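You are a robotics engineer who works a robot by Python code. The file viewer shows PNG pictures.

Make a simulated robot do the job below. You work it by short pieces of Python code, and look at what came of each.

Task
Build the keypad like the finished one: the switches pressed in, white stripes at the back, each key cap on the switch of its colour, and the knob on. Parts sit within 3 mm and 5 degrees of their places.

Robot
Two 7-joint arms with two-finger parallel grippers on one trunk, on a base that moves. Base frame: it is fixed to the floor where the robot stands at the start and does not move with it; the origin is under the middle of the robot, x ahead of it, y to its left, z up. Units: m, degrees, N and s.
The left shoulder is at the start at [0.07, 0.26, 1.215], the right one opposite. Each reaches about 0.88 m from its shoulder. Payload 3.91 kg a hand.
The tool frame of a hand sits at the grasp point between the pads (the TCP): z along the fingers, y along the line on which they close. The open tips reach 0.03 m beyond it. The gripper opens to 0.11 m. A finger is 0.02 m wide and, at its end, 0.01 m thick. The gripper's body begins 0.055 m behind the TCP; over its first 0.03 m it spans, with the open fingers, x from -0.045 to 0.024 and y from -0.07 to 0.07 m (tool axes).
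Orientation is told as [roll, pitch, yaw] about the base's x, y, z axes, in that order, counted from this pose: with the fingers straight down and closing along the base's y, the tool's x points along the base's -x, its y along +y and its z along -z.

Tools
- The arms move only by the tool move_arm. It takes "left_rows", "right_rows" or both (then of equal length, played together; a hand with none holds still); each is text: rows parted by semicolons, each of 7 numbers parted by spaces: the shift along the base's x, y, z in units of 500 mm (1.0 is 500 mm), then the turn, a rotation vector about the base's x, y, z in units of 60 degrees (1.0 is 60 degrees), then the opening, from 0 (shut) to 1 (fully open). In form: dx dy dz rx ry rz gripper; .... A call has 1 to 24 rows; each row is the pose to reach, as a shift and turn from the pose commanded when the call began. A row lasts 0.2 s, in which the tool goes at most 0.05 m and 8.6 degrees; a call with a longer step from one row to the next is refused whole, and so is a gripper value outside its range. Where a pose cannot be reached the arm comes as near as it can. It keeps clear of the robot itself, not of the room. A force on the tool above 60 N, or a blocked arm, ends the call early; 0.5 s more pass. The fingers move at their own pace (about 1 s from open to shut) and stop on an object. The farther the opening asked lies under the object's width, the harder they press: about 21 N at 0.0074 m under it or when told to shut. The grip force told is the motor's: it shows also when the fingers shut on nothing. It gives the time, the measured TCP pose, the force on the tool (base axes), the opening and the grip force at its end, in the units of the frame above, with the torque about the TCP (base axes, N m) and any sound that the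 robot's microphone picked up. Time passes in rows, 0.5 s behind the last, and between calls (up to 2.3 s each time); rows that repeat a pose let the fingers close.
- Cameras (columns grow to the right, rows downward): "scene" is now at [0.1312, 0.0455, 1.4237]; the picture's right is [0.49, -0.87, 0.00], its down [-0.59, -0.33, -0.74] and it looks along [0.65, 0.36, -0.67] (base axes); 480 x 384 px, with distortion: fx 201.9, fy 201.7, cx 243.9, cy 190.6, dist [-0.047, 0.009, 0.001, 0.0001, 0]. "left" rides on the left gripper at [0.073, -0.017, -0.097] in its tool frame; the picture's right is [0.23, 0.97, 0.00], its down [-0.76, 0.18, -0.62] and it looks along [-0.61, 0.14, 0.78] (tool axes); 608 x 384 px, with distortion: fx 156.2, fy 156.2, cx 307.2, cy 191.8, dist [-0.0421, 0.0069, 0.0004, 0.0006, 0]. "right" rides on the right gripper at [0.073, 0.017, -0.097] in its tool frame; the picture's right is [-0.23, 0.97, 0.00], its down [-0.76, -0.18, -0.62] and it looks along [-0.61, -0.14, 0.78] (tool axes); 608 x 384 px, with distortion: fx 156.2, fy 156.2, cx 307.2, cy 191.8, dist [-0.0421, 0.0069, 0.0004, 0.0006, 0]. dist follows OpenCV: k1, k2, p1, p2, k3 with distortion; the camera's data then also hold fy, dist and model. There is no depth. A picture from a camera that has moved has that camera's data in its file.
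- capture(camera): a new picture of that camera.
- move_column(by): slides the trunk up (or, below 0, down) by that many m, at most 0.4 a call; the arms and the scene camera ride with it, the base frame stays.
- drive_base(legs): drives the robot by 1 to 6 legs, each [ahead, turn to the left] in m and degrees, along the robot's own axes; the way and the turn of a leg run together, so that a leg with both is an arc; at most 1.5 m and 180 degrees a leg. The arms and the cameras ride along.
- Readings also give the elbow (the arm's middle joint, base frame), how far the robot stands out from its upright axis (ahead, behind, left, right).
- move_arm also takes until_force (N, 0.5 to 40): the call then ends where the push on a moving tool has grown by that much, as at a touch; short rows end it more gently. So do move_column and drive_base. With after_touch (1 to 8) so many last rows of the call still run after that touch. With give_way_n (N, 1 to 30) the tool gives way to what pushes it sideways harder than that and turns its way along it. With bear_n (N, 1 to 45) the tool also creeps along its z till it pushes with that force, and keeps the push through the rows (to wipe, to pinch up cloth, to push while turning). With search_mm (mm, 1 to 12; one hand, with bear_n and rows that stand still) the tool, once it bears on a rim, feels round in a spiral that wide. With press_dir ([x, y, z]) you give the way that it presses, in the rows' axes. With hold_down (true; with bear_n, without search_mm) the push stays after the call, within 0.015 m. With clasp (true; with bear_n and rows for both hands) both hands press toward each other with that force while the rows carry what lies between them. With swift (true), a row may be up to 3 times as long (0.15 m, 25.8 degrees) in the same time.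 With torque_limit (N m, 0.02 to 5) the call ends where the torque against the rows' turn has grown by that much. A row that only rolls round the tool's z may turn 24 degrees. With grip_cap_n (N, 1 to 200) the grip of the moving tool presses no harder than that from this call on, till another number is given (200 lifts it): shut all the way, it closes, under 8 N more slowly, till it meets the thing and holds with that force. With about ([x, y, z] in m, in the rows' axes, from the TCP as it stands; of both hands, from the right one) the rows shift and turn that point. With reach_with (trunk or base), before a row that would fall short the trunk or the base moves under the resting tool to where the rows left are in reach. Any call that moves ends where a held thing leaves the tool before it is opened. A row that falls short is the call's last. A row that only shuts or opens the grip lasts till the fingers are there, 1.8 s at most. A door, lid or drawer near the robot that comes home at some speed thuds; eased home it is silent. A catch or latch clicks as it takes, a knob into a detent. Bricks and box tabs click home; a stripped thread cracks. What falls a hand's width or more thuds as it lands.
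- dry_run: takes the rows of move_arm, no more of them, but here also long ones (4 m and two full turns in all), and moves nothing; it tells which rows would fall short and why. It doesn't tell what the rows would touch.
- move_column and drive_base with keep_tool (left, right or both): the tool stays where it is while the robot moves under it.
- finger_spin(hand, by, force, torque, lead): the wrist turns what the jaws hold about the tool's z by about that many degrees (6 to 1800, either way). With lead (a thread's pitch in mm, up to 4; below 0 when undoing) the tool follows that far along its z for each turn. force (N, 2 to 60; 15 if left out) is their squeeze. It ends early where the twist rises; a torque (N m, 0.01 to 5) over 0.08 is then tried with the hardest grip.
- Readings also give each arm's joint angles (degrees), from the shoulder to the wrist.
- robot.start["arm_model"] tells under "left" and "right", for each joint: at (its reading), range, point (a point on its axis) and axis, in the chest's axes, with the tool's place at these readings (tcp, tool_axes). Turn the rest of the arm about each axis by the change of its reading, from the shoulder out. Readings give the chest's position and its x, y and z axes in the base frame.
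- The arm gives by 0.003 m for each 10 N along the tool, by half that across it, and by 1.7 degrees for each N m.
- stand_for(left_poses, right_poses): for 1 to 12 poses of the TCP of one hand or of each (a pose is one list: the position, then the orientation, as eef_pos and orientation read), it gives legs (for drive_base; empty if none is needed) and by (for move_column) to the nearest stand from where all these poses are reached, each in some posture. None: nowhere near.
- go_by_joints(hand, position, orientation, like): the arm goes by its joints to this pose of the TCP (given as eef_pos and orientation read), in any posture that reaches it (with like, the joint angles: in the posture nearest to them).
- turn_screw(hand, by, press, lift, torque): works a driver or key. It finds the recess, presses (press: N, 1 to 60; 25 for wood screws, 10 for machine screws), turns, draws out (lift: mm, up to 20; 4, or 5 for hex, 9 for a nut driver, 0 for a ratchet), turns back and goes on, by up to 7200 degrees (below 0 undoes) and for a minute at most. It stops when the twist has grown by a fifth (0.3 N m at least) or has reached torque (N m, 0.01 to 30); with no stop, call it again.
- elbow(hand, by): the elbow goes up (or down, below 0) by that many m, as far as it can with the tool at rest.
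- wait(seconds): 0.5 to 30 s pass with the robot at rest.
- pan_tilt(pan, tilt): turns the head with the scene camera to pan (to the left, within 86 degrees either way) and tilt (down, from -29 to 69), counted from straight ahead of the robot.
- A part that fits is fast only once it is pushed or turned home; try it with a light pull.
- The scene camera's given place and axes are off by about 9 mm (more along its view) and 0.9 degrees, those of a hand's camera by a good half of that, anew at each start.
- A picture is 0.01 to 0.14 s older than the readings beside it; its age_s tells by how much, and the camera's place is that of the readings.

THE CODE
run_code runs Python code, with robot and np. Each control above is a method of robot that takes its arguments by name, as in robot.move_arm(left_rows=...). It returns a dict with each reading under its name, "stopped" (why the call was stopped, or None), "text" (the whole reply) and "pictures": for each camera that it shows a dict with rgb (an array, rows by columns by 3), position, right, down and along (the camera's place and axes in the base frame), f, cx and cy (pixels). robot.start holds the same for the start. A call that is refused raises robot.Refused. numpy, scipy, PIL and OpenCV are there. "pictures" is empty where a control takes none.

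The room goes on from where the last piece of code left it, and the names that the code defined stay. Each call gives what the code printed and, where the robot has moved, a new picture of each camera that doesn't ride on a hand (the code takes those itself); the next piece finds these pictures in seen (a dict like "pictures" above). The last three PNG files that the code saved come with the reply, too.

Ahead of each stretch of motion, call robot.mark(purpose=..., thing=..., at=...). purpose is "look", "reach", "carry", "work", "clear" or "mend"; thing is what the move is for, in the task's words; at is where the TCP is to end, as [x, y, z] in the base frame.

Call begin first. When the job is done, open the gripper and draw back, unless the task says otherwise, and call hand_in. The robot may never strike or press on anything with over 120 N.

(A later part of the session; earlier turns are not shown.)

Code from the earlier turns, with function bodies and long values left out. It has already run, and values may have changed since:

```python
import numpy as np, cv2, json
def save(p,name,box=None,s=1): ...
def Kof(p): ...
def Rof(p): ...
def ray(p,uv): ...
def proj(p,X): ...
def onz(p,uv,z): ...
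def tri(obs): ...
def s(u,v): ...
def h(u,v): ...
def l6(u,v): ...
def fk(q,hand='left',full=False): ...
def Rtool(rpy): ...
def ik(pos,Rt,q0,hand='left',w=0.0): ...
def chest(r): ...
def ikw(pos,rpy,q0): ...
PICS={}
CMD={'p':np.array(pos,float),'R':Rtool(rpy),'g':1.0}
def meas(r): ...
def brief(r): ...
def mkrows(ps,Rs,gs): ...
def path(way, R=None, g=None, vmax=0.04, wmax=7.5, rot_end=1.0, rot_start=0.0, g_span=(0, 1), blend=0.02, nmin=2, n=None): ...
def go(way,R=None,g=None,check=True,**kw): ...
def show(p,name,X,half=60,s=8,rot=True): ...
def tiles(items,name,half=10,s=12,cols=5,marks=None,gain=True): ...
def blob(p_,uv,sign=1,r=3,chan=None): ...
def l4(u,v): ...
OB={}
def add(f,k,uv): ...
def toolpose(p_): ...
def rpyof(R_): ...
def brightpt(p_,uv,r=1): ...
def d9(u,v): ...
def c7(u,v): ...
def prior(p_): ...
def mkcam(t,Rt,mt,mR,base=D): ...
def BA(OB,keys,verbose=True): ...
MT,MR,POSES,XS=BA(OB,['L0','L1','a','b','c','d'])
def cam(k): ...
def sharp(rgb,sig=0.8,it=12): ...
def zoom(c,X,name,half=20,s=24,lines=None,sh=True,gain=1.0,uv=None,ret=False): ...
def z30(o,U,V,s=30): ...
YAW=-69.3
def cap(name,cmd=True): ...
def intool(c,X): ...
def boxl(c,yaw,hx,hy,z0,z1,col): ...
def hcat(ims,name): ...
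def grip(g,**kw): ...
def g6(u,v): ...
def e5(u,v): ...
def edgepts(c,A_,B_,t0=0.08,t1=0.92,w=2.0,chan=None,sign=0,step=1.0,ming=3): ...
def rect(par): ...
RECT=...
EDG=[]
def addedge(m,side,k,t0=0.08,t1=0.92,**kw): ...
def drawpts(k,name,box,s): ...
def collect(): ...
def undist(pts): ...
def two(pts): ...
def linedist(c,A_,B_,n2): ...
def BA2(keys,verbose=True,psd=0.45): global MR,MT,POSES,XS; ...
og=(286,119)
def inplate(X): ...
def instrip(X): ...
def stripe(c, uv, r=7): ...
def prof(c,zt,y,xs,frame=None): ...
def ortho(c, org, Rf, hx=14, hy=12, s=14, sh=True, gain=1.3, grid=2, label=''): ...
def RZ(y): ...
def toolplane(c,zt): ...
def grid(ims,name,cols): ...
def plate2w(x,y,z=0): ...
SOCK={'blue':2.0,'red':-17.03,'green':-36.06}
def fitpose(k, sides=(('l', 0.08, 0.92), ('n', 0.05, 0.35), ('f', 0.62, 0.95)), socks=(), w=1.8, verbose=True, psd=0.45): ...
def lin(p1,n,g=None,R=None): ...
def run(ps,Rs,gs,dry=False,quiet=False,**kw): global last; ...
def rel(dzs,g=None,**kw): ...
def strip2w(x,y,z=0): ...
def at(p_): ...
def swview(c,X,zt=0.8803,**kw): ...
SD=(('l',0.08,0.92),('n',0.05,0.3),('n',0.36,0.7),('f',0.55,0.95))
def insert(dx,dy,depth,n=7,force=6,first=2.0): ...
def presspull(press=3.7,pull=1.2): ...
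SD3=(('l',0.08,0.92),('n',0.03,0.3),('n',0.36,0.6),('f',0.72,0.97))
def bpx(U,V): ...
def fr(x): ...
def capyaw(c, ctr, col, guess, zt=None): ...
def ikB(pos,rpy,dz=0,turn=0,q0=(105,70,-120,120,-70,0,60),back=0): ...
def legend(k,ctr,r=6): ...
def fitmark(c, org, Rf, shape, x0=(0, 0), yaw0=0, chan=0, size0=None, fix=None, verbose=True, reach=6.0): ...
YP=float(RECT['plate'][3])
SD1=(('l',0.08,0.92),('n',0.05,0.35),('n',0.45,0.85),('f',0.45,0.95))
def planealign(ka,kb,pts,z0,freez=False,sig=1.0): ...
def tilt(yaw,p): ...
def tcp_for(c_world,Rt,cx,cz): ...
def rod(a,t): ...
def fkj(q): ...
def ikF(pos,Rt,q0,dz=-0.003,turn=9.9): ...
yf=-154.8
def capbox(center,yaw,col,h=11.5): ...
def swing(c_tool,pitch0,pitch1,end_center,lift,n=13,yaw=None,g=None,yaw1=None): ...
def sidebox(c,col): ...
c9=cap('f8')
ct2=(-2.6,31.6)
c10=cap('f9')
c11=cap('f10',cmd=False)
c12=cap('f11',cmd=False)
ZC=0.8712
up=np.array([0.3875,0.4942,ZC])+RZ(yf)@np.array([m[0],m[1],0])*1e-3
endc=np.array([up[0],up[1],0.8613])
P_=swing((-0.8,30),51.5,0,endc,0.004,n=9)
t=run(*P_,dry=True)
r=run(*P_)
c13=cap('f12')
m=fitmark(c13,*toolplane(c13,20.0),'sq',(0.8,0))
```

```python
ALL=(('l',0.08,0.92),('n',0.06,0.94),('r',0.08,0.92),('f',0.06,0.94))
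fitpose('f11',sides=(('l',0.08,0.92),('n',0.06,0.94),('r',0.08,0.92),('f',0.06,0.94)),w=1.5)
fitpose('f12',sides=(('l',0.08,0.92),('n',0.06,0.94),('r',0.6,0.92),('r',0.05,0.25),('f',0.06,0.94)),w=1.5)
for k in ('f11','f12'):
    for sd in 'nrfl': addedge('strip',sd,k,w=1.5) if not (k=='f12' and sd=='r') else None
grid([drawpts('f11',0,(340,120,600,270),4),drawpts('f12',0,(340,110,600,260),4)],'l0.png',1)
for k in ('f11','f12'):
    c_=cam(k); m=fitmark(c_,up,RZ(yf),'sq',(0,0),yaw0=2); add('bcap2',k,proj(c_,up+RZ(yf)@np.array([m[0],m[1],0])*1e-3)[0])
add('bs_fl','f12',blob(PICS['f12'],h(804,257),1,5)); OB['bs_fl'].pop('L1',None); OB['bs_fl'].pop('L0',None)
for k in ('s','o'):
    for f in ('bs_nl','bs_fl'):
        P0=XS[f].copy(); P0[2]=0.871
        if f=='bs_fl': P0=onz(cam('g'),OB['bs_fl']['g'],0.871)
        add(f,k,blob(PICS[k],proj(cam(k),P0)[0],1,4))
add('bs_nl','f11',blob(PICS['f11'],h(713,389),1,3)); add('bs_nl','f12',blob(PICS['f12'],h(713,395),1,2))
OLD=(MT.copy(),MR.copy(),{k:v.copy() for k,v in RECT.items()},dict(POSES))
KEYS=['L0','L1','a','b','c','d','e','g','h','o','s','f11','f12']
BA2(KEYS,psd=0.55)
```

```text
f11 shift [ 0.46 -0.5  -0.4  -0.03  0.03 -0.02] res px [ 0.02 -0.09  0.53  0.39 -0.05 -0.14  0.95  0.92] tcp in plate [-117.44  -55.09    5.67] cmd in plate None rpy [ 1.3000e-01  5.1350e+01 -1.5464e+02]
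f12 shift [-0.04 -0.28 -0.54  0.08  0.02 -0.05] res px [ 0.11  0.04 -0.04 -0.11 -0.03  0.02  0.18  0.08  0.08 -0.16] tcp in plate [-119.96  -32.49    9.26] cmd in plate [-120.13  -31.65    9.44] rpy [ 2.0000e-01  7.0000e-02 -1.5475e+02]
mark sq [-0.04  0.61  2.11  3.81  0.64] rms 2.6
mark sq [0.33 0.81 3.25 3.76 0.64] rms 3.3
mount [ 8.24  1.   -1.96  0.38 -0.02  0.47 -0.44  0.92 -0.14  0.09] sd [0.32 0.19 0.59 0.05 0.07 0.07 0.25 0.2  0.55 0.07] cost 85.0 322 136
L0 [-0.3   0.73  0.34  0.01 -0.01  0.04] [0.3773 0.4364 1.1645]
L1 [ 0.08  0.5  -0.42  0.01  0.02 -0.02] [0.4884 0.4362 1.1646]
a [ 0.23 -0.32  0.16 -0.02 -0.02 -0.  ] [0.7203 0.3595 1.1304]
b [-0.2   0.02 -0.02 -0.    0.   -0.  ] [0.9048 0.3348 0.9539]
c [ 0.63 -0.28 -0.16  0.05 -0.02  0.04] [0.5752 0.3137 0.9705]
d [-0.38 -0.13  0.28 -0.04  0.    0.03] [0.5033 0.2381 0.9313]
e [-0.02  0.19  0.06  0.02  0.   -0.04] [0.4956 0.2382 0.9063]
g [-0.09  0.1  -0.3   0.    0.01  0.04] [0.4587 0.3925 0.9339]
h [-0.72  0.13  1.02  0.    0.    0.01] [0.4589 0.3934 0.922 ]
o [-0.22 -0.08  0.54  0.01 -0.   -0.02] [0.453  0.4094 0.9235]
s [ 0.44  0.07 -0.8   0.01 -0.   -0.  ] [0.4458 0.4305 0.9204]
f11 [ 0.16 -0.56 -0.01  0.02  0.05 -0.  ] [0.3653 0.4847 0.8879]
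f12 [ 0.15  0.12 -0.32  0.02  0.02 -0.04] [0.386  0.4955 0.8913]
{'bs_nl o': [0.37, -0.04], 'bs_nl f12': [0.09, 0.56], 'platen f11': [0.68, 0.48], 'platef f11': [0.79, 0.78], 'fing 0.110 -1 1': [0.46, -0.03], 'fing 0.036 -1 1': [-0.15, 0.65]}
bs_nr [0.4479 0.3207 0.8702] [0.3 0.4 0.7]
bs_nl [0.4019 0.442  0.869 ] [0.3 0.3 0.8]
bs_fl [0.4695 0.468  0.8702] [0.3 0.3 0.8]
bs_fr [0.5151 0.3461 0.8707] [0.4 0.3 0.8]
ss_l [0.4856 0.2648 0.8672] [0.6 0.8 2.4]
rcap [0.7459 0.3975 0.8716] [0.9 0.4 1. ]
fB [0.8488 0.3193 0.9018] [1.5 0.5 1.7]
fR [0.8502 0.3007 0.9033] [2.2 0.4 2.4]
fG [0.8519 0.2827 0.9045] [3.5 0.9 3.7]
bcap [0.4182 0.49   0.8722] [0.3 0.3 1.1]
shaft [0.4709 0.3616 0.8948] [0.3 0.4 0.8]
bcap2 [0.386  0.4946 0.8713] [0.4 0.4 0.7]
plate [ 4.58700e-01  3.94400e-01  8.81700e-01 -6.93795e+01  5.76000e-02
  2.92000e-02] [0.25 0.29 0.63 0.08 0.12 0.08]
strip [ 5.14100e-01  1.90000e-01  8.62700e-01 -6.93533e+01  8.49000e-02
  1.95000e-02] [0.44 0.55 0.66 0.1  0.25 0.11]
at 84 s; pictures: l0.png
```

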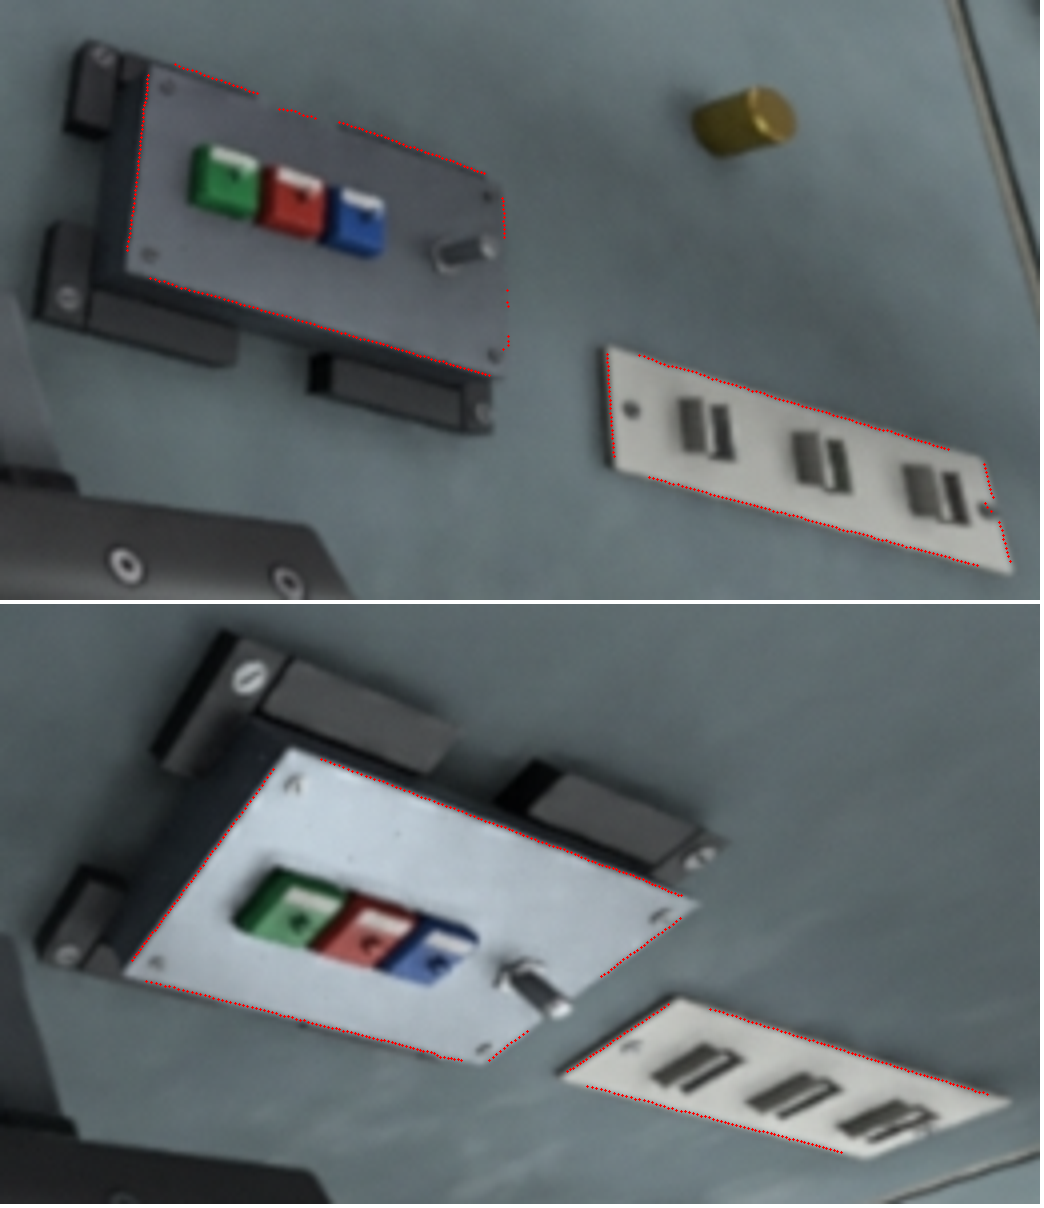

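```python
EDG[:]=[e for e in EDG if not(e[0]=='plate' and e[2]=='f11' and e[1] in 'nfr')]
BA2(KEYS,psd=0.55,verbose=False)
c13=cam('f12'); print('cap top in tool',intool(c13,XS['bcap2']),XS['bcap2'].round(4),'shaft',inplate(XS['shaft']))
cg=cam('g'); zp=RECT['plate'][2]
for nm,uvs in [('s3',((435,52),(705,110),(378,322),(632,385))),('s2',((355,412),(602,465),(305,637),(543,690)))]:
    print(nm,np.mean([inplate(onz(cg,z30(og,*uv,18),zp)) for uv in uvs],0))
for k,sd in (('i',SD1),('p',SD),('t',SD3)): fitpose(k,sides=sd)
grid([ortho(cam(k),plate2w(-17,0,5.9),RZ(YP),hx=34,hy=12,s=16,label=k,gain=1.3) for k in ('f11','f12','z')],'t0.png',1)
r=grip(0.0)
c14=cap('f13'); c14=fitpose('f13',sides=(('l',0.08,0.92),('n',0.06,0.94),('r',0.6,0.92),('r',0.05,0.25),('f',0.06,0.94)),w=1.5)
zt_=intool(c13,XS['bcap2'])[2]
for k in ('f12','f13'): fitmark(cam(k),*toolplane(cam(k),zt_),'sq',(0.8,0))
```

```text
mount [ 8.14  1.03 -2.17  0.39  0.02  0.48 -0.46  0.93 -0.23  0.02] sd [0.33 0.19 0.6  0.06 0.07 0.07 0.26 0.2  0.56 0.07] cost 56.3 316 136
plate [ 4.58700e-01  3.94400e-01  8.82000e-01 -6.94137e+01  5.77000e-02
  2.92000e-02] [0.25 0.29 0.64 0.09 0.12 0.08]
strip [ 5.14000e-01  1.90000e-01  8.62800e-01 -6.93704e+01  8.50000e-02
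  1.96000e-02] [0.44 0.56 0.67 0.1  0.25 0.11]
cap top in tool [-0.6  0.7 20.1] [0.3858 0.4946 0.8714] shaft [35.   -0.15 12.96]
s3 [-3.60625e+01  2.25000e-02  0.00000e+00]
s2 [-17.0525  -0.07     0.    ]
i shift [-0.58  0.45  0.14  0.    0.    0.01] res px [ 0.   -0.04 -0.14  0.04  0.13 -0.11 -0.08  0.02] tcp in plate [ 1.14  0.07 31.48] cmd in plate None rpy [ -0.1    0.09 -69.41]
p shift [ 0.06 -0.56  0.23 -0.   -0.    0.  ] res px [ 0.05 -0.   -0.07  0.   -0.05  0.09 -0.04  0.02] tcp in plate [-17.21   0.16  31.69] cmd in plate None rpy [-1.400e-01  5.000e-02 -6.948e+01]
t shift [ 0.1   0.81 -0.12  0.01 -0.   -0.01] res px [ 0.03 -0.09  0.07 -0.11 -0.02  0.05  0.03 -0.06] tcp in plate [-37.49   0.12  31.33] cmd in plate None rpy [-1.90e-01  6.00e-02 -6.94e+01]
{'clock': 84.7, 'stopped': None, 'left_eef_pos': [0.3852, 0.4955, 0.8924], 'left_orientation': [0.3, 0.1, -154.7], 'left_ft_force': [0.1, 0.2, 0.2], 'left_wrist_torque': [-0.02, 0.01, -0.04], 'left_grip_width': 0.0174, 'left_grip_force': 21.1, 'left_joint angles': [61.5, 67.8, -97.1, 110.8, -61.1, -21.2, -36.4]}
  >> left joints allow a turn about the tool's z of: [140.0, -210.0]
f13 cam-tcp [0.386  0.4953 0.8911] read [0.3852 0.4955 0.8924] cmd [0.3866 0.4956 0.8913] rpy [ 2.700e-01  6.000e-02 -1.547e+02]
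f13 shift [ 0.1   0.22 -0.34  0.01  0.02 -0.03] res px [ 0.01  0.02  0.04 -0.14 -0.01  0.08  0.04 -0.03  0.13 -0.2 ] tcp in plate [-120.38  -32.41    9.26] cmd in plate [-120.11  -31.91    9.29] rpy [ 2.5000e-01  5.0000e-02 -1.5473e+02]
mark sq [0.61 0.76 3.34 3.78 0.64] rms 3.4
mark sq [ 1.16  0.47 -0.71  3.77  0.68] rms 2.4
at 85 s; pictures: scene, t0.png
```

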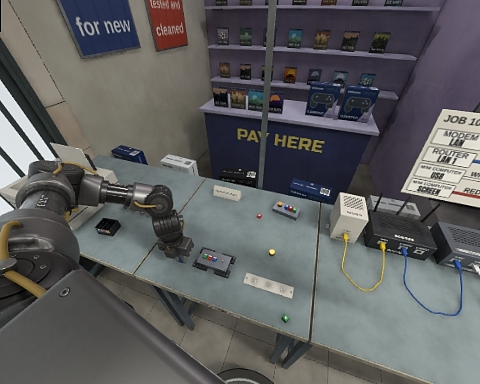

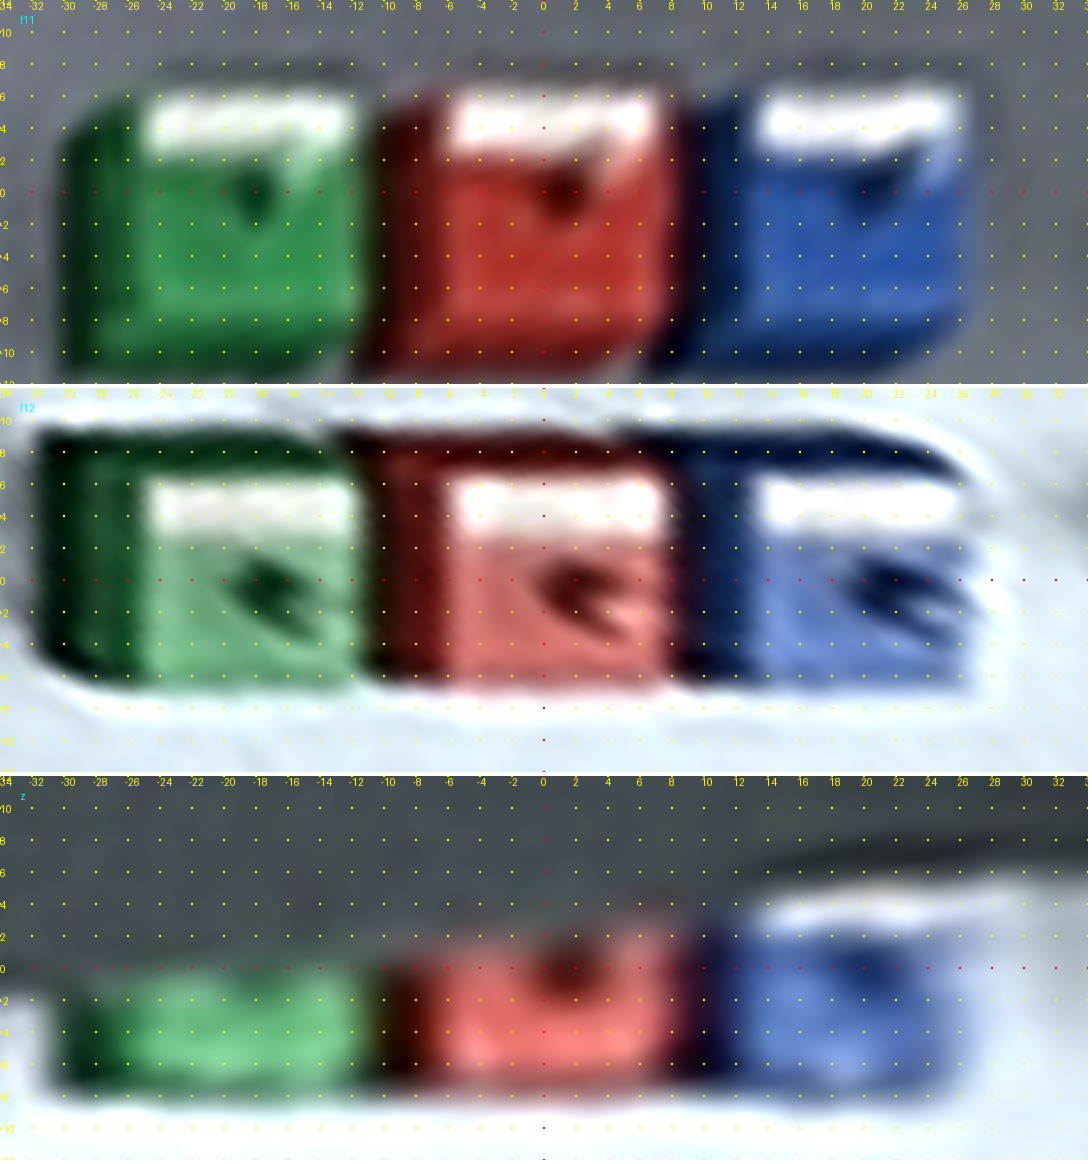

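```python
OFF=1.15; YP=float(RECT['plate'][3]); ZTOP=20.1
socklines=sum([boxl(plate2w(x,0),YP,0.0071,0.0071,RECT['plate'][2],RECT['plate'][2],'red') for x in SOCK.values()],[])
hv=plate2w(SOCK['blue']-OFF,0.3,46.5)
robot.mark(purpose='carry',thing='blue key cap',at=at(plate2w(SOCK['blue']-OFF,0,38)))
p0=CMD['p'].copy()
r=go([p0+[0,0,0.05],[hv[0],hv[1],0.944],hv],Rtool([0,0,YP]),vmax=0.022,blend=0.016,rot_start=0.1,rot_end=0.9)
cap('b1')
cb1=fitpose('b1',sides=SD1)
if not r['stopped']: fitmark(cb1,*toolplane(cb1,ZTOP),'sq',(1.2,0))
hcat([drawpts('b1',0,(260,90,370,220),4),zoom(cb1,None,None,uv=(308,165),half=36,s=10,gain=1.5,lines=socklines,ret=True)],'l0.png')
```

```text
15 rows: every row is in reach
{'clock': 88.1, 'stopped': None, 'left_eef_pos': [0.4585, 0.3928, 0.9298], 'left_orientation': [0.3, 0.1, -69.6], 'left_ft_force': [-0.1, -0.5, 0.5], 'left_wrist_torque': [0.02, 0.0, -0.01], 'left_grip_width': 0.0174, 'left_grip_force': 20.9, 'left_joint angles': [76.2, 49.8, -105.3, 114.4, -69.8, -18.8, 73.1]}
  >> left joints allow a turn about the tool's z of: [250.0, -100.0]
b1 cam-tcp [0.4591 0.3937 0.9296] read [0.4585 0.3928 0.9298] cmd [0.4593 0.3937 0.9285] rpy [  0.22   0.13 -69.62]
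b1 shift [ 0.21  0.22  0.31  0.01 -0.   -0.01] res px [ 0.07 -0.08 -0.03 -0.11  0.14 -0.06 -0.02 -0.07] tcp in plate [ 0.88  0.2  47.61] cmd in plate [ 0.85  0.3  46.5 ] rpy [  0.22   0.14 -69.63]
mark sq [ 1.14  0.41 -0.72  3.8   0.73] rms 2.6
at 88 s; pictures: scene, l0.png
```

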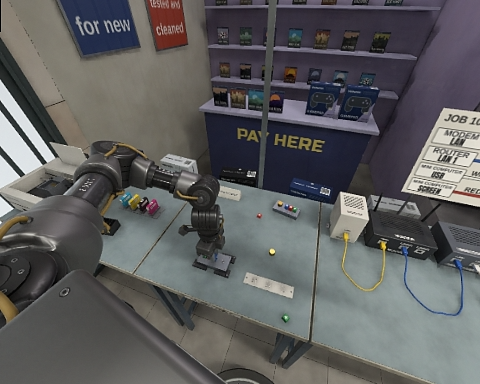

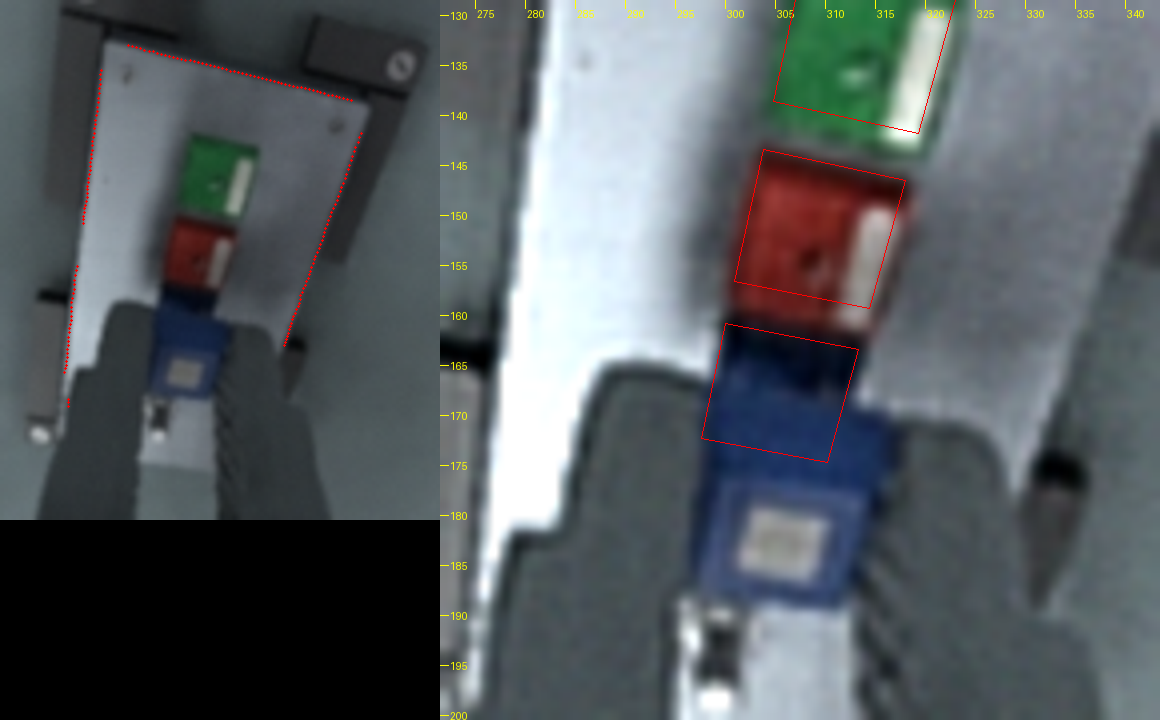

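```python
robot.mark(purpose='work',thing='blue key cap',at=at(plate2w(SOCK['blue']-OFF,0,38.4)))
r=insert(0.0,-0.1,11.5,n=8,first=2.5,force=6)
cap('b2',cmd=False); cb2=fitpose('b2',sides=SD1)
fitmark(cb2,*toolplane(cb2,ZTOP),'sq',(1.2,0))
zoom(cb2,None,'l0.png',uv=(308,170),half=30,s=14,gain=1.5)
```

```text
{'clock': 90.0, 'stopped': None, 'left_eef_pos': [0.4584, 0.3918, 0.9206], 'left_orientation': [0.3, 0.0, -69.2], 'left_ft_force': [-0.2, -1.6, 5.0], 'left_wrist_torque': [-0.01, -0.01, -0.04], 'left_grip_width': 0.0174, 'left_grip_force': 21.0, 'left_joint angles': [74.9, 49.7, -105.3, 113.3, -68.5, -19.6, 72.2]}
  >> left joints allow a turn about the tool's z of: [250.0, -100.0]
b2 cam-tcp [0.4574 0.3931 0.92  ] read [0.4584 0.3918 0.9206] cmd [0.4592 0.3936 0.917 ] rpy [ 2.900e-01 -1.000e-02 -6.923e+01]
b2 shift [ 0.97  0.59  0.32  0.01 -0.01 -0.01] res px [ 0.09 -0.1  -0.07 -0.05  0.24 -0.07 -0.07 -0.04] tcp in plate [ 1.32 -0.29 38.61] cmd in plate None rpy [  0.3   -0.   -69.24]
mark sq [ 1.21  0.38 -0.18  3.79  0.67] rms 3.2
l0.png origin 278 140 scale 14
at 90 s; pictures: scene, l0.png
```

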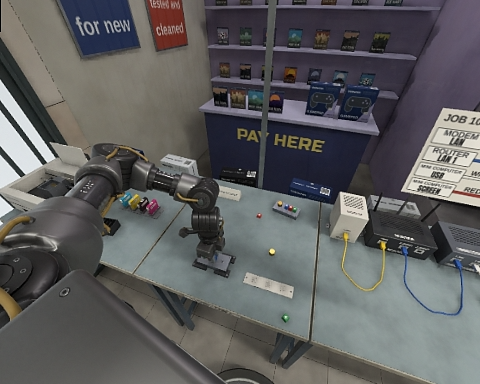

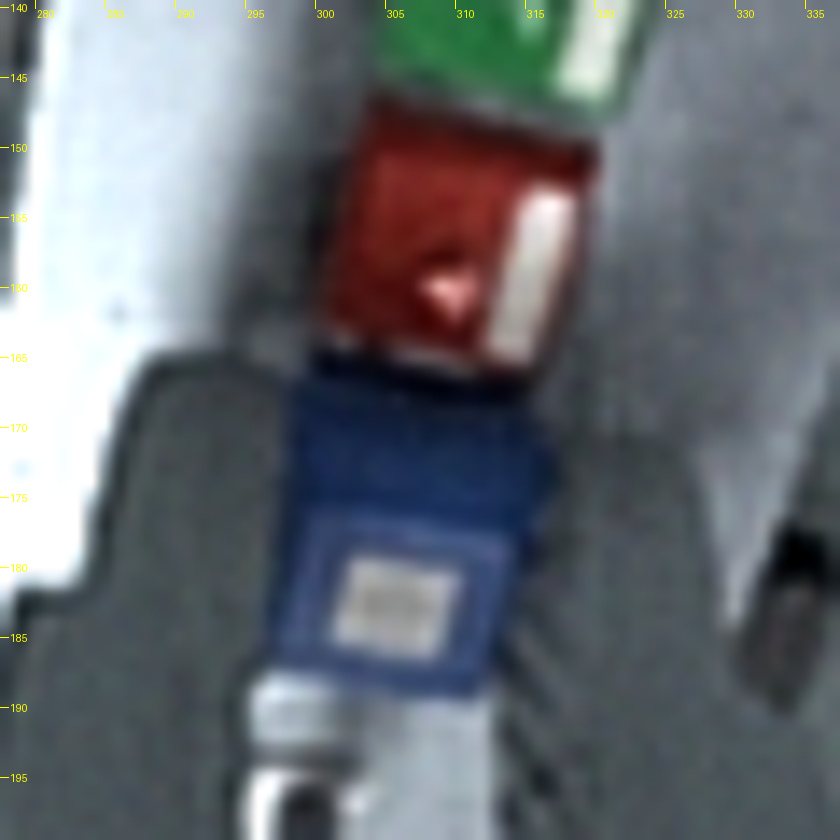

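```python
r=rel([-1.3,-2.6,-2.6])
cap('b3',cmd=False); cb3=fitpose('b3',sides=SD1)
fitmark(cb3,*toolplane(cb3,ZTOP),'sq',(1.2,0))
```

```text
{'clock': 90.7, 'stopped': None, 'left_eef_pos': [0.4602, 0.3923, 0.9185], 'left_orientation': [0.3, 0.0, -69.2], 'left_ft_force': [-0.8, 0.2, 8.3], 'left_wrist_torque': [-0.01, -0.02, 0.01], 'left_grip_width': 0.0174, 'left_grip_force': 21.0, 'left_joint angles': [74.7, 49.5, -105.3, 113.1, -68.5, -19.7, 72.2]}
  >> left joints allow a turn about the tool's z of: [250.0, -100.0]
  >> heard: snap
b3 cam-tcp [0.4586 0.3925 0.9186] read [0.4602 0.3923 0.9185] cmd [0.4592 0.3936 0.9144] rpy [ 2.800e-01  3.000e-02 -6.922e+01]
b3 shift [-0.09  0.24  0.84  0.01 -0.   -0.  ] res px [ 0.06 -0.08 -0.1  -0.09  0.11 -0.07 -0.09 -0.09] tcp in plate [ 1.83 -0.04 37.38] cmd in plate None rpy [ 2.900e-01  4.000e-02 -6.922e+01]
mark sq [ 1.18  0.4  -0.61  3.81  0.66] rms 2.6
at 91 s; pictures: scene
```

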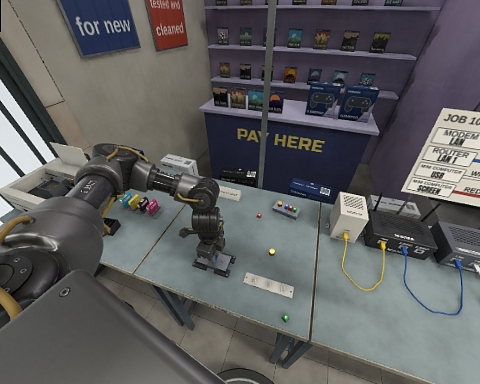

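```python
r=rel([2.2,3.9,3.9])
cap('b4',cmd=False); cb4=fitpose('b4',sides=SD1)
fitmark(cb4,*toolplane(cb4,ZTOP),'sq',(1.2,0))
# red cap from earlier pictures
rc=XS['rcap'].copy(); rc[2]=0.8714
grid([ortho(cam(k),rc,RZ(YAW),hx=20,hy=18,s=10,label=k,grid=4) for k in ('a','c','d','f11','b4')],'t0.png',3)
S4=robot.capture(camera='scene')['pictures']['scene']; save(S4,'s0.png',(180,180,320,330),6)
```

```text
{'clock': 91.4, 'stopped': None, 'left_eef_pos': [0.4603, 0.3925, 0.9186], 'left_orientation': [0.1, -0.1, -69.2], 'left_ft_force': [-0.4, -2.6, -0.6], 'left_wrist_torque': [-0.09, -0.01, 0.04], 'left_grip_width': 0.0174, 'left_grip_force': 21.0, 'left_joint angles': [74.8, 49.7, -105.2, 113.1, -68.4, -19.4, 72.0]}
  >> left joints allow a turn about the tool's z of: [250.0, -100.0]
b4 cam-tcp [0.4596 0.3927 0.9184] read [0.4603 0.3925 0.9186] cmd [0.4592 0.3936 0.9183] rpy [  0.09  -0.12 -69.26]
b4 shift [-0.58  0.2   0.92  0.01  0.    0.  ] res px [ 0.06 -0.09 -0.14 -0.13  0.17 -0.07 -0.07 -0.1 ] tcp in plate [ 1.71  0.1  37.41] cmd in plate None rpy [  0.09  -0.11 -69.26]
mark sq [ 1.26  0.37 -0.63  3.77  0.68] rms 2.7
at 91 s; pictures: scene, t0.png, s0.png
```

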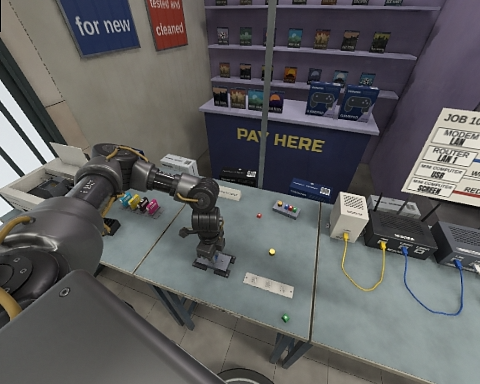

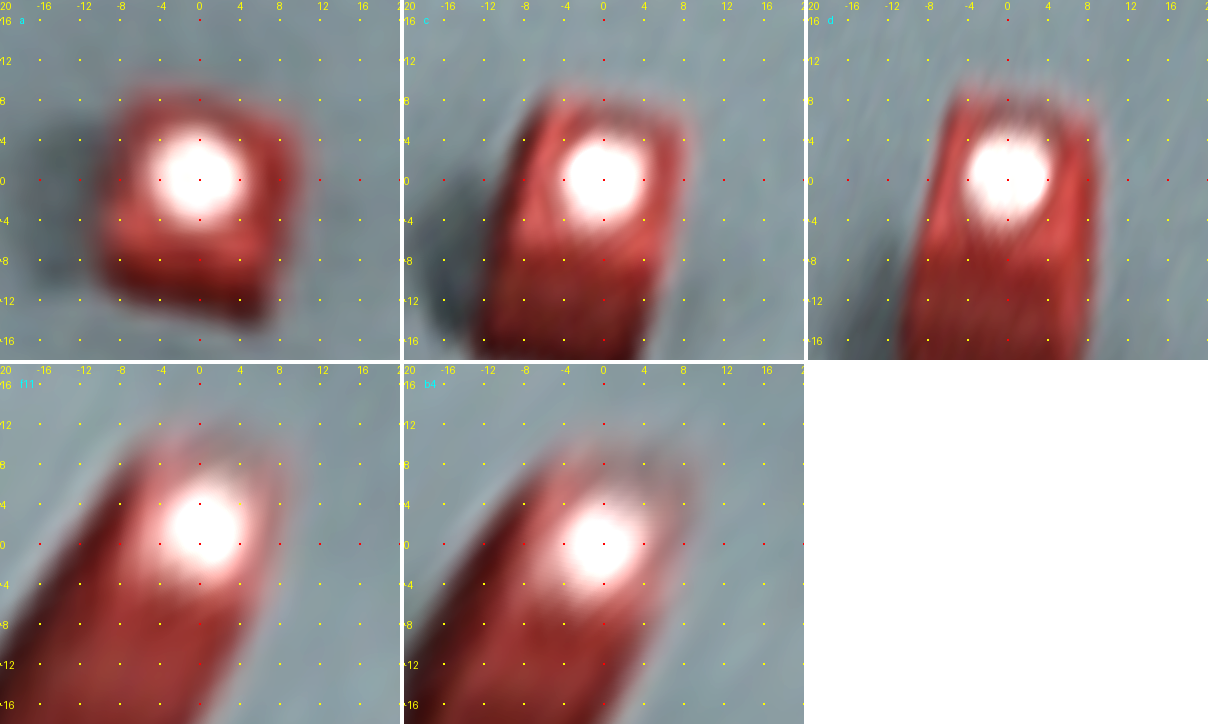

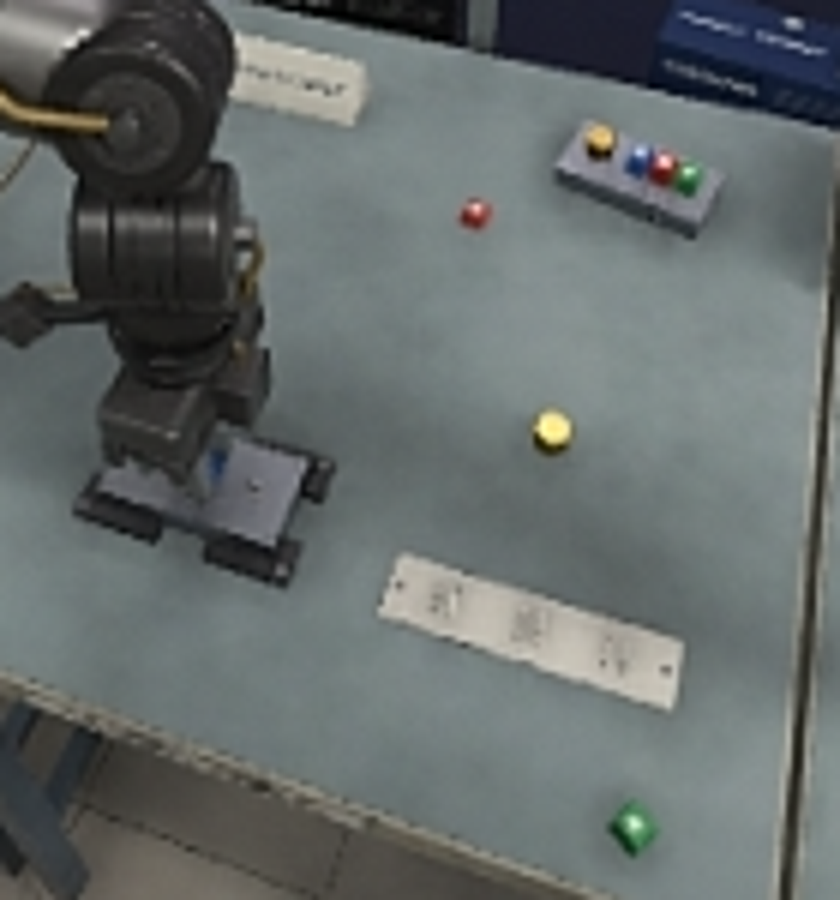

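```python
r=rel([0.9,0.9])
cap('b5',cmd=False); cb5=fitpose('b5',sides=SD1)
fitmark(cb5,*toolplane(cb5,ZTOP),'sq',(1.2,0))
yrc=YAW-11
gp=rc+RZ(yrc)@np.array([-1.0,0,0])*1e-3; gp[2]=0.8913
for dz in (0.137,0.08,0.03,0,-0.03):
    print(dz,[ (ikF([gp[0],gp[1],z],tilt(yrc,0),np.array([90,25,-120,50,-65,20,40.]),dz)) for z in (0.8913,)])
P_=path([CMD['p']+[0,0,0.03],[gp[0],gp[1],0.94],[gp[0],gp[1],0.912],gp],Rtool([0,0,yrc]),vmax=0.04,blend=0.02)
run(*P_,dry=True)
```

```text
{'clock': 92.0, 'stopped': None, 'left_eef_pos': [0.4601, 0.3926, 0.9186], 'left_orientation': [0.1, 0.0, -69.2], 'left_ft_force': [-1.6, -1.0, -1.6], 'left_wrist_torque': [-0.04, 0.01, 0.03], 'left_grip_width': 0.0174, 'left_grip_force': 21.2, 'left_joint angles': [74.8, 49.5, -105.3, 113.3, -68.6, -19.5, 72.4]}
  >> left joints allow a turn about the tool's z of: [250.0, -100.0]
b5 cam-tcp [0.4575 0.3932 0.9189] read [0.4601 0.3926 0.9186] cmd [0.4592 0.3936 0.9192] rpy [ 1.100e-01 -1.000e-02 -6.919e+01]
b5 shift [ 0.49 -0.19  0.78  0.01 -0.01 -0.  ] res px [ 0.08 -0.05 -0.08 -0.09  0.17 -0.07 -0.06 -0.09] tcp in plate [ 1.76  0.   37.5 ] cmd in plate None rpy [ 1.20e-01 -1.00e-02 -6.92e+01]
mark sq [ 1.27  0.22 -0.86  3.8   0.69] rms 2.9
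0.137 [(array([  75.31803956,    2.26253249, -146.99997349,   17.73815084,
        -45.28709623,   43.91374889,   42.69708734]), -1)]
0.08 [(array([  82.3590364 ,    3.80380629, -143.05869914,   23.76392971,
        -53.04396208,   42.56124875,   38.40754247]), 3.941300859310928)]
0.03 [(array([  86.8994915 ,    5.76134891, -131.47920089,   25.38090377,
        -65.84499542,   35.321099  ,   28.38049664]), 15.520799105505375)]
0 [(array([  89.89419739,    7.1262669 , -127.12181421,   27.64880717,
        -70.53329384,   32.27055463,   26.03652988]), 13.466706156107676)]
-0.03 [(array([  93.46384996,    8.45972327, -126.2668974 ,   31.49965126,
        -72.60274734,   31.91019158,   26.72502447]), 11.397252658092796)]
12 rows: left hand would fall short: row 11, 12 (row 11: joint 3 at its end (1 is at the shoulder); short by 0.012 m and 1.0 degrees; another posture of the arm reaches the last pose; with reach_with the robot looks for a place from which the rows are in reach)
at 92 s; pictures: scene
```

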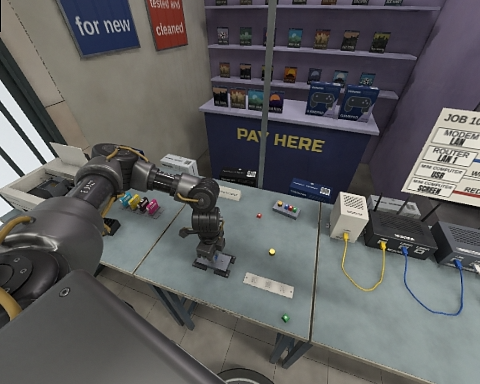

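```python
robot.mark(purpose='clear',thing='blue key cap',at=at(CMD['p']+[0,0,0.03]))
grip(0.27,quiet=True)
robot.mark(purpose='reach',thing='red key cap',at=at(gp))
go([CMD['p']+[0,0,0.04],[gp[0],gp[1],1.022]],Rtool([0,0,yrc]),g=0.29,vmax=0.042,blend=0.025,rot_start=0.2)
cr0=cap('r0')
uv=proj(cr0,rc)[0]; zoom(cr0,rc,'l0.png',half=30,s=10)
m=fitmark(cr0,rc,RZ(yrc),'ci')
assert np.hypot(m[0],m[1])<3
r=robot.move_column(by=-0.106); last=r; brief(r)
CMD['p']=CMD['p']+[0,0,-0.106]
cr1=cap('r1',cmd=False)
m=fitmark(cr1,rc,RZ(yrc),'ci')
ortho(cr1,rc,RZ(yrc),hx=18,hy=15,s=18).save('t0.png')
```

```text
11 rows: every row is in reach
{'clock': 95.8, 'stopped': None, 'left_eef_pos': [0.744, 0.3993, 1.0217], 'left_orientation': [0.3, -0.1, -80.0], 'left_ft_force': [0.0, -0.1, 1.0], 'left_wrist_torque': [-0.01, 0.0, -0.02], 'left_grip_width': 0.0312, 'left_grip_force': 0.1, 'left_joint angles': [88.8, 7.5, -125.4, 27.3, -70.5, 30.4, 25.8]}
  >> left joints allow a turn about the tool's z of: [220.0, -150.0]
r0 cam-tcp [0.7434 0.3988 1.0223] read [0.744  0.3993 1.0217] cmd [0.7456 0.3983 1.022 ] rpy [ 2.100e-01 -8.000e-02 -8.008e+01]
l0.png origin 277 106 scale 10
mark ci [-0.33 -0.    0.    4.43  0.76] rms 2.3
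{'clock': 97.7, 'stopped': None, 'left_eef_pos': [0.7446, 0.3991, 0.9172], 'left_orientation': [0.3, 0.0, -80.0], 'left_ft_force': [-0.1, 0.6, 1.0], 'left_wrist_torque': [0.0, 0.0, 0.0], 'left_grip_width': 0.0312, 'left_grip_force': 0.0, 'left_joint angles': [89.4, 7.8, -125.9, 28.5, -70.2, 30.7, 26.6]}
r1 cam-tcp [0.7438 0.3996 0.9163] read [0.7446 0.3991 0.9172] cmd [0.7456 0.3983 0.916 ] rpy [ 2.300e-01 -4.000e-02 -8.005e+01]
mark ci [-0.6  -0.    0.    4.23  0.69] rms 1.5
at 98 s; pictures: scene, l0.png, t0.png
```

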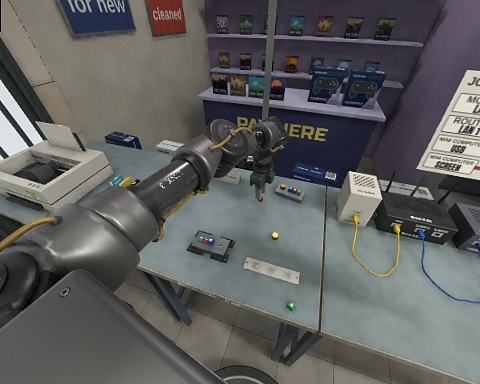

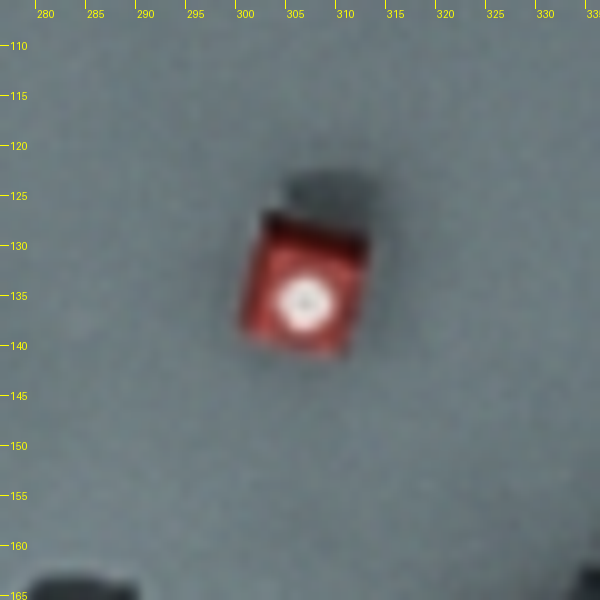

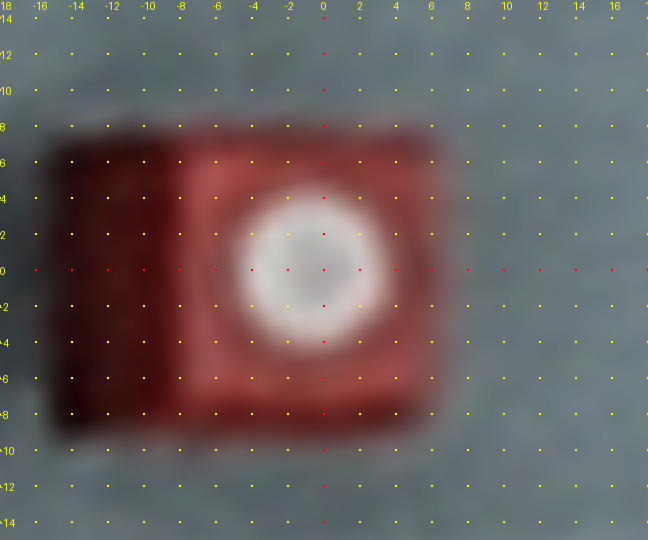

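```python
rc2=rc+RZ(yrc)@np.array([m[0],m[1],0])*1e-3
tgt=rc2+RZ(yrc)@np.array([-1.3,0.3,0])*1e-3; tgt[2]=0.8912
d=tgt-cr1['tcp']; print(d.round(4))
go([CMD['p']+d],vmax=0.009)
cr2=cap('r2',cmd=False)
m2=fitmark(cr2,*toolplane(cr2,20.0),'ci',(1.3,0.1))
r=grip(0.0)
cr3=cap('r3',cmd=False)
m3=fitmark(cr3,*toolplane(cr3,20.0),'ci',(1.3,0.1))
grid([ortho(c_,*toolplane(c_,20.0),hx=18,hy=15,s=14,label=nm,gain=1.4) for nm,c_ in (('r2',cr2),('r3',cr3))],'t0.png',2)
save(PICS['r3'],'l0.png',None,2)
```

```text
[ 0.0015 -0.0001 -0.0256]
4 rows: every row is in reach
{'clock': 98.9, 'stopped': None, 'left_eef_pos': [0.7446, 0.3987, 0.8903], 'left_orientation': [0.2, 0.0, -80.0], 'left_ft_force': [-0.2, -0.2, 0.3], 'left_wrist_torque': [0.01, -0.02, -0.02], 'left_grip_width': 0.0312, 'left_grip_force': 0.0, 'left_joint angles': [86.4, 6.0, -129.2, 24.8, -67.0, 33.4, 27.3]}
  >> left joints allow a turn about the tool's z of: [220.0, -150.0]
r2 cam-tcp [0.7449 0.3989 0.8898] read [0.7446 0.3987 0.8903] cmd [0.7471 0.3982 0.8904] rpy [ 1.900e-01 -4.000e-02 -8.005e+01]
mark ci [1.63 1.65 0.   4.24 0.71] rms 1.5
{'clock': 99.6, 'stopped': None, 'left_eef_pos': [0.7447, 0.3986, 0.89], 'left_orientation': [0.2, 0.0, -80.0], 'left_ft_force': [-0.1, 0.0, -0.1], 'left_wrist_torque': [-0.03, -0.04, 0.0], 'left_grip_width': 0.0172, 'left_grip_force': 21.5, 'left_joint angles': [86.4, 5.9, -129.5, 24.6, -66.9, 33.7, 27.3]}
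  >> left joints allow a turn about the tool's z of: [220.0, -150.0]
r3 cam-tcp [0.7451 0.3988 0.8896] read [0.7447 0.3986 0.89  ] cmd [0.7471 0.3982 0.8904] rpy [ 1.900e-01 -4.000e-02 -8.004e+01]
mark ci [2.89 0.32 0.   4.18 0.77] rms 2.0
at 100 s; pictures: scene, t0.png, l0.png
```

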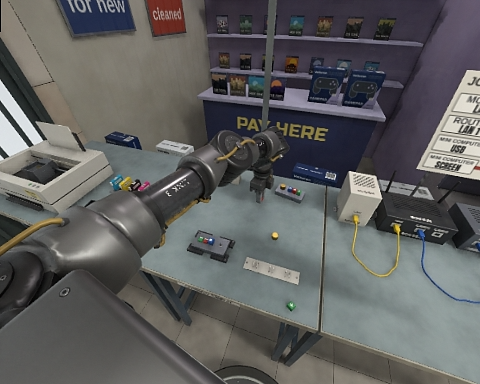

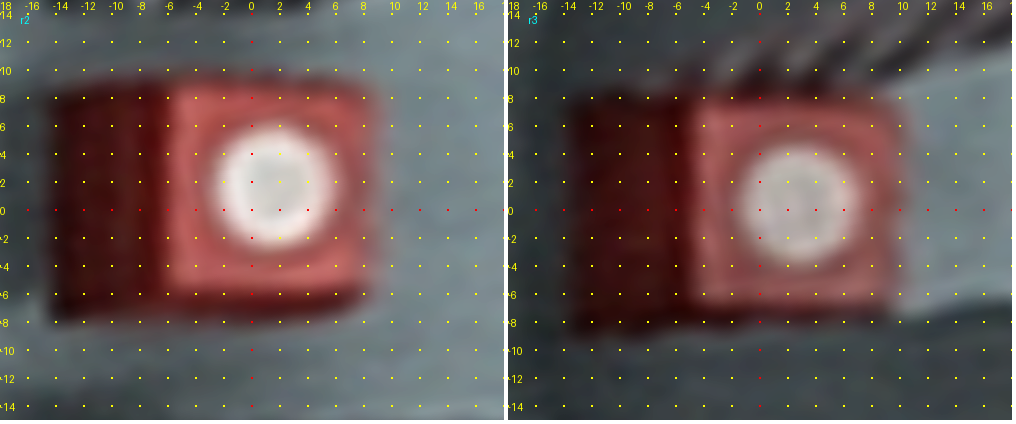

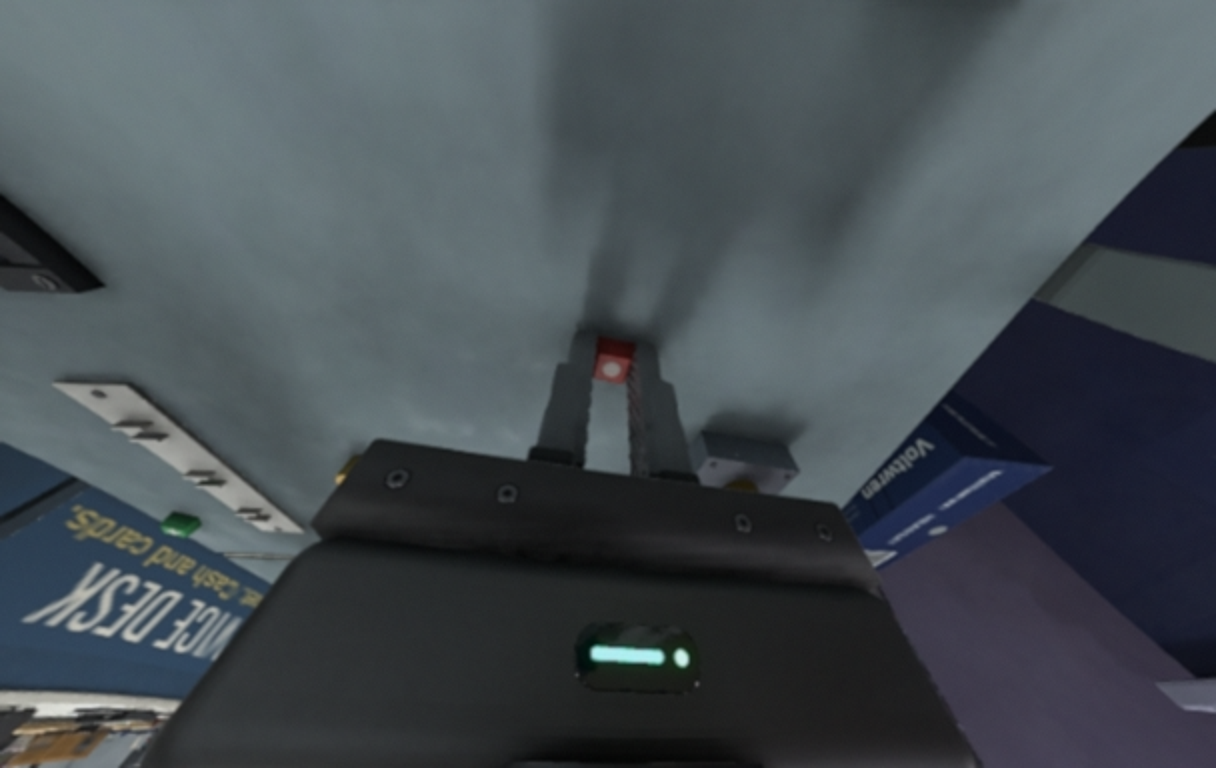

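```python
OFF=1.2; ZTOP=18.0
hv=plate2w(SOCK['red']-OFF,0.3,47.5)
robot.mark(purpose='carry',thing='red key cap',at=at(plate2w(SOCK['red']-OFF,0,36.5)))
p0=CMD['p'].copy()
r=go([p0+[0,0,0.052],[hv[0],hv[1],0.95],hv],Rtool([0,0,YP]),vmax=0.032,blend=0.015,rot_start=0.15,rot_end=0.8)
cap('r4')
cr4=fitpose('r4',sides=SD)
if not r['stopped']:
    for z_ in (17,18.7): fitmark(cr4,*toolplane(cr4,z_),'ci',(1.2,0.1))
hcat([drawpts('r4',0,(260,90,370,220),4),zoom(cr4,None,None,uv=(308,175),half=36,s=10,gain=1.5,lines=socklines,ret=True)],'l0.png')
grid([ortho(c_,*toolplane(c_,18.7),hx=18,hy=15,s=14,label=nm,gain=1.4) for nm,c_ in (('r2',cr2),('r4',cr4))],'t0.png',2)
```

```text
15 rows: every row is in reach
{'clock': 103.0, 'stopped': None, 'left_eef_pos': [0.4522, 0.413, 0.9283], 'left_orientation': [0.1, -0.1, -69.4], 'left_ft_force': [1.3, -0.4, 0.4], 'left_wrist_torque': [-0.01, 0.01, 0.0], 'left_grip_width': 0.0172, 'left_grip_force': 21.6, 'left_joint angles': [99.0, 54.0, -115.7, 125.8, -71.8, -6.4, 80.5]}
  >> left joints allow a turn about the tool's z of: [250.0, -90.0]
r4 cam-tcp [0.4506 0.4131 0.9277] read [0.4522 0.413  0.9283] cmd [0.4525 0.4115 0.9295] rpy [  0.08  -0.12 -69.36]
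r4 shift [-0.25 -0.18  0.5  -0.    0.   -0.02] res px [ 0.02 -0.01 -0.09 -0.04  0.44 -0.8  -0.02 -0.1 ] tcp in plate [-19.37  -0.36  46.99] cmd in plate [-18.23   0.3   47.5 ] rpy [  0.08  -0.12 -69.38]
mark ci [ 0.61 -0.07  0.    4.16  0.78] rms 2.7
mark ci [ 1.81  0.16 -0.    4.22  0.77] rms 2.7
at 103 s; pictures: scene, l0.png, t0.png
```

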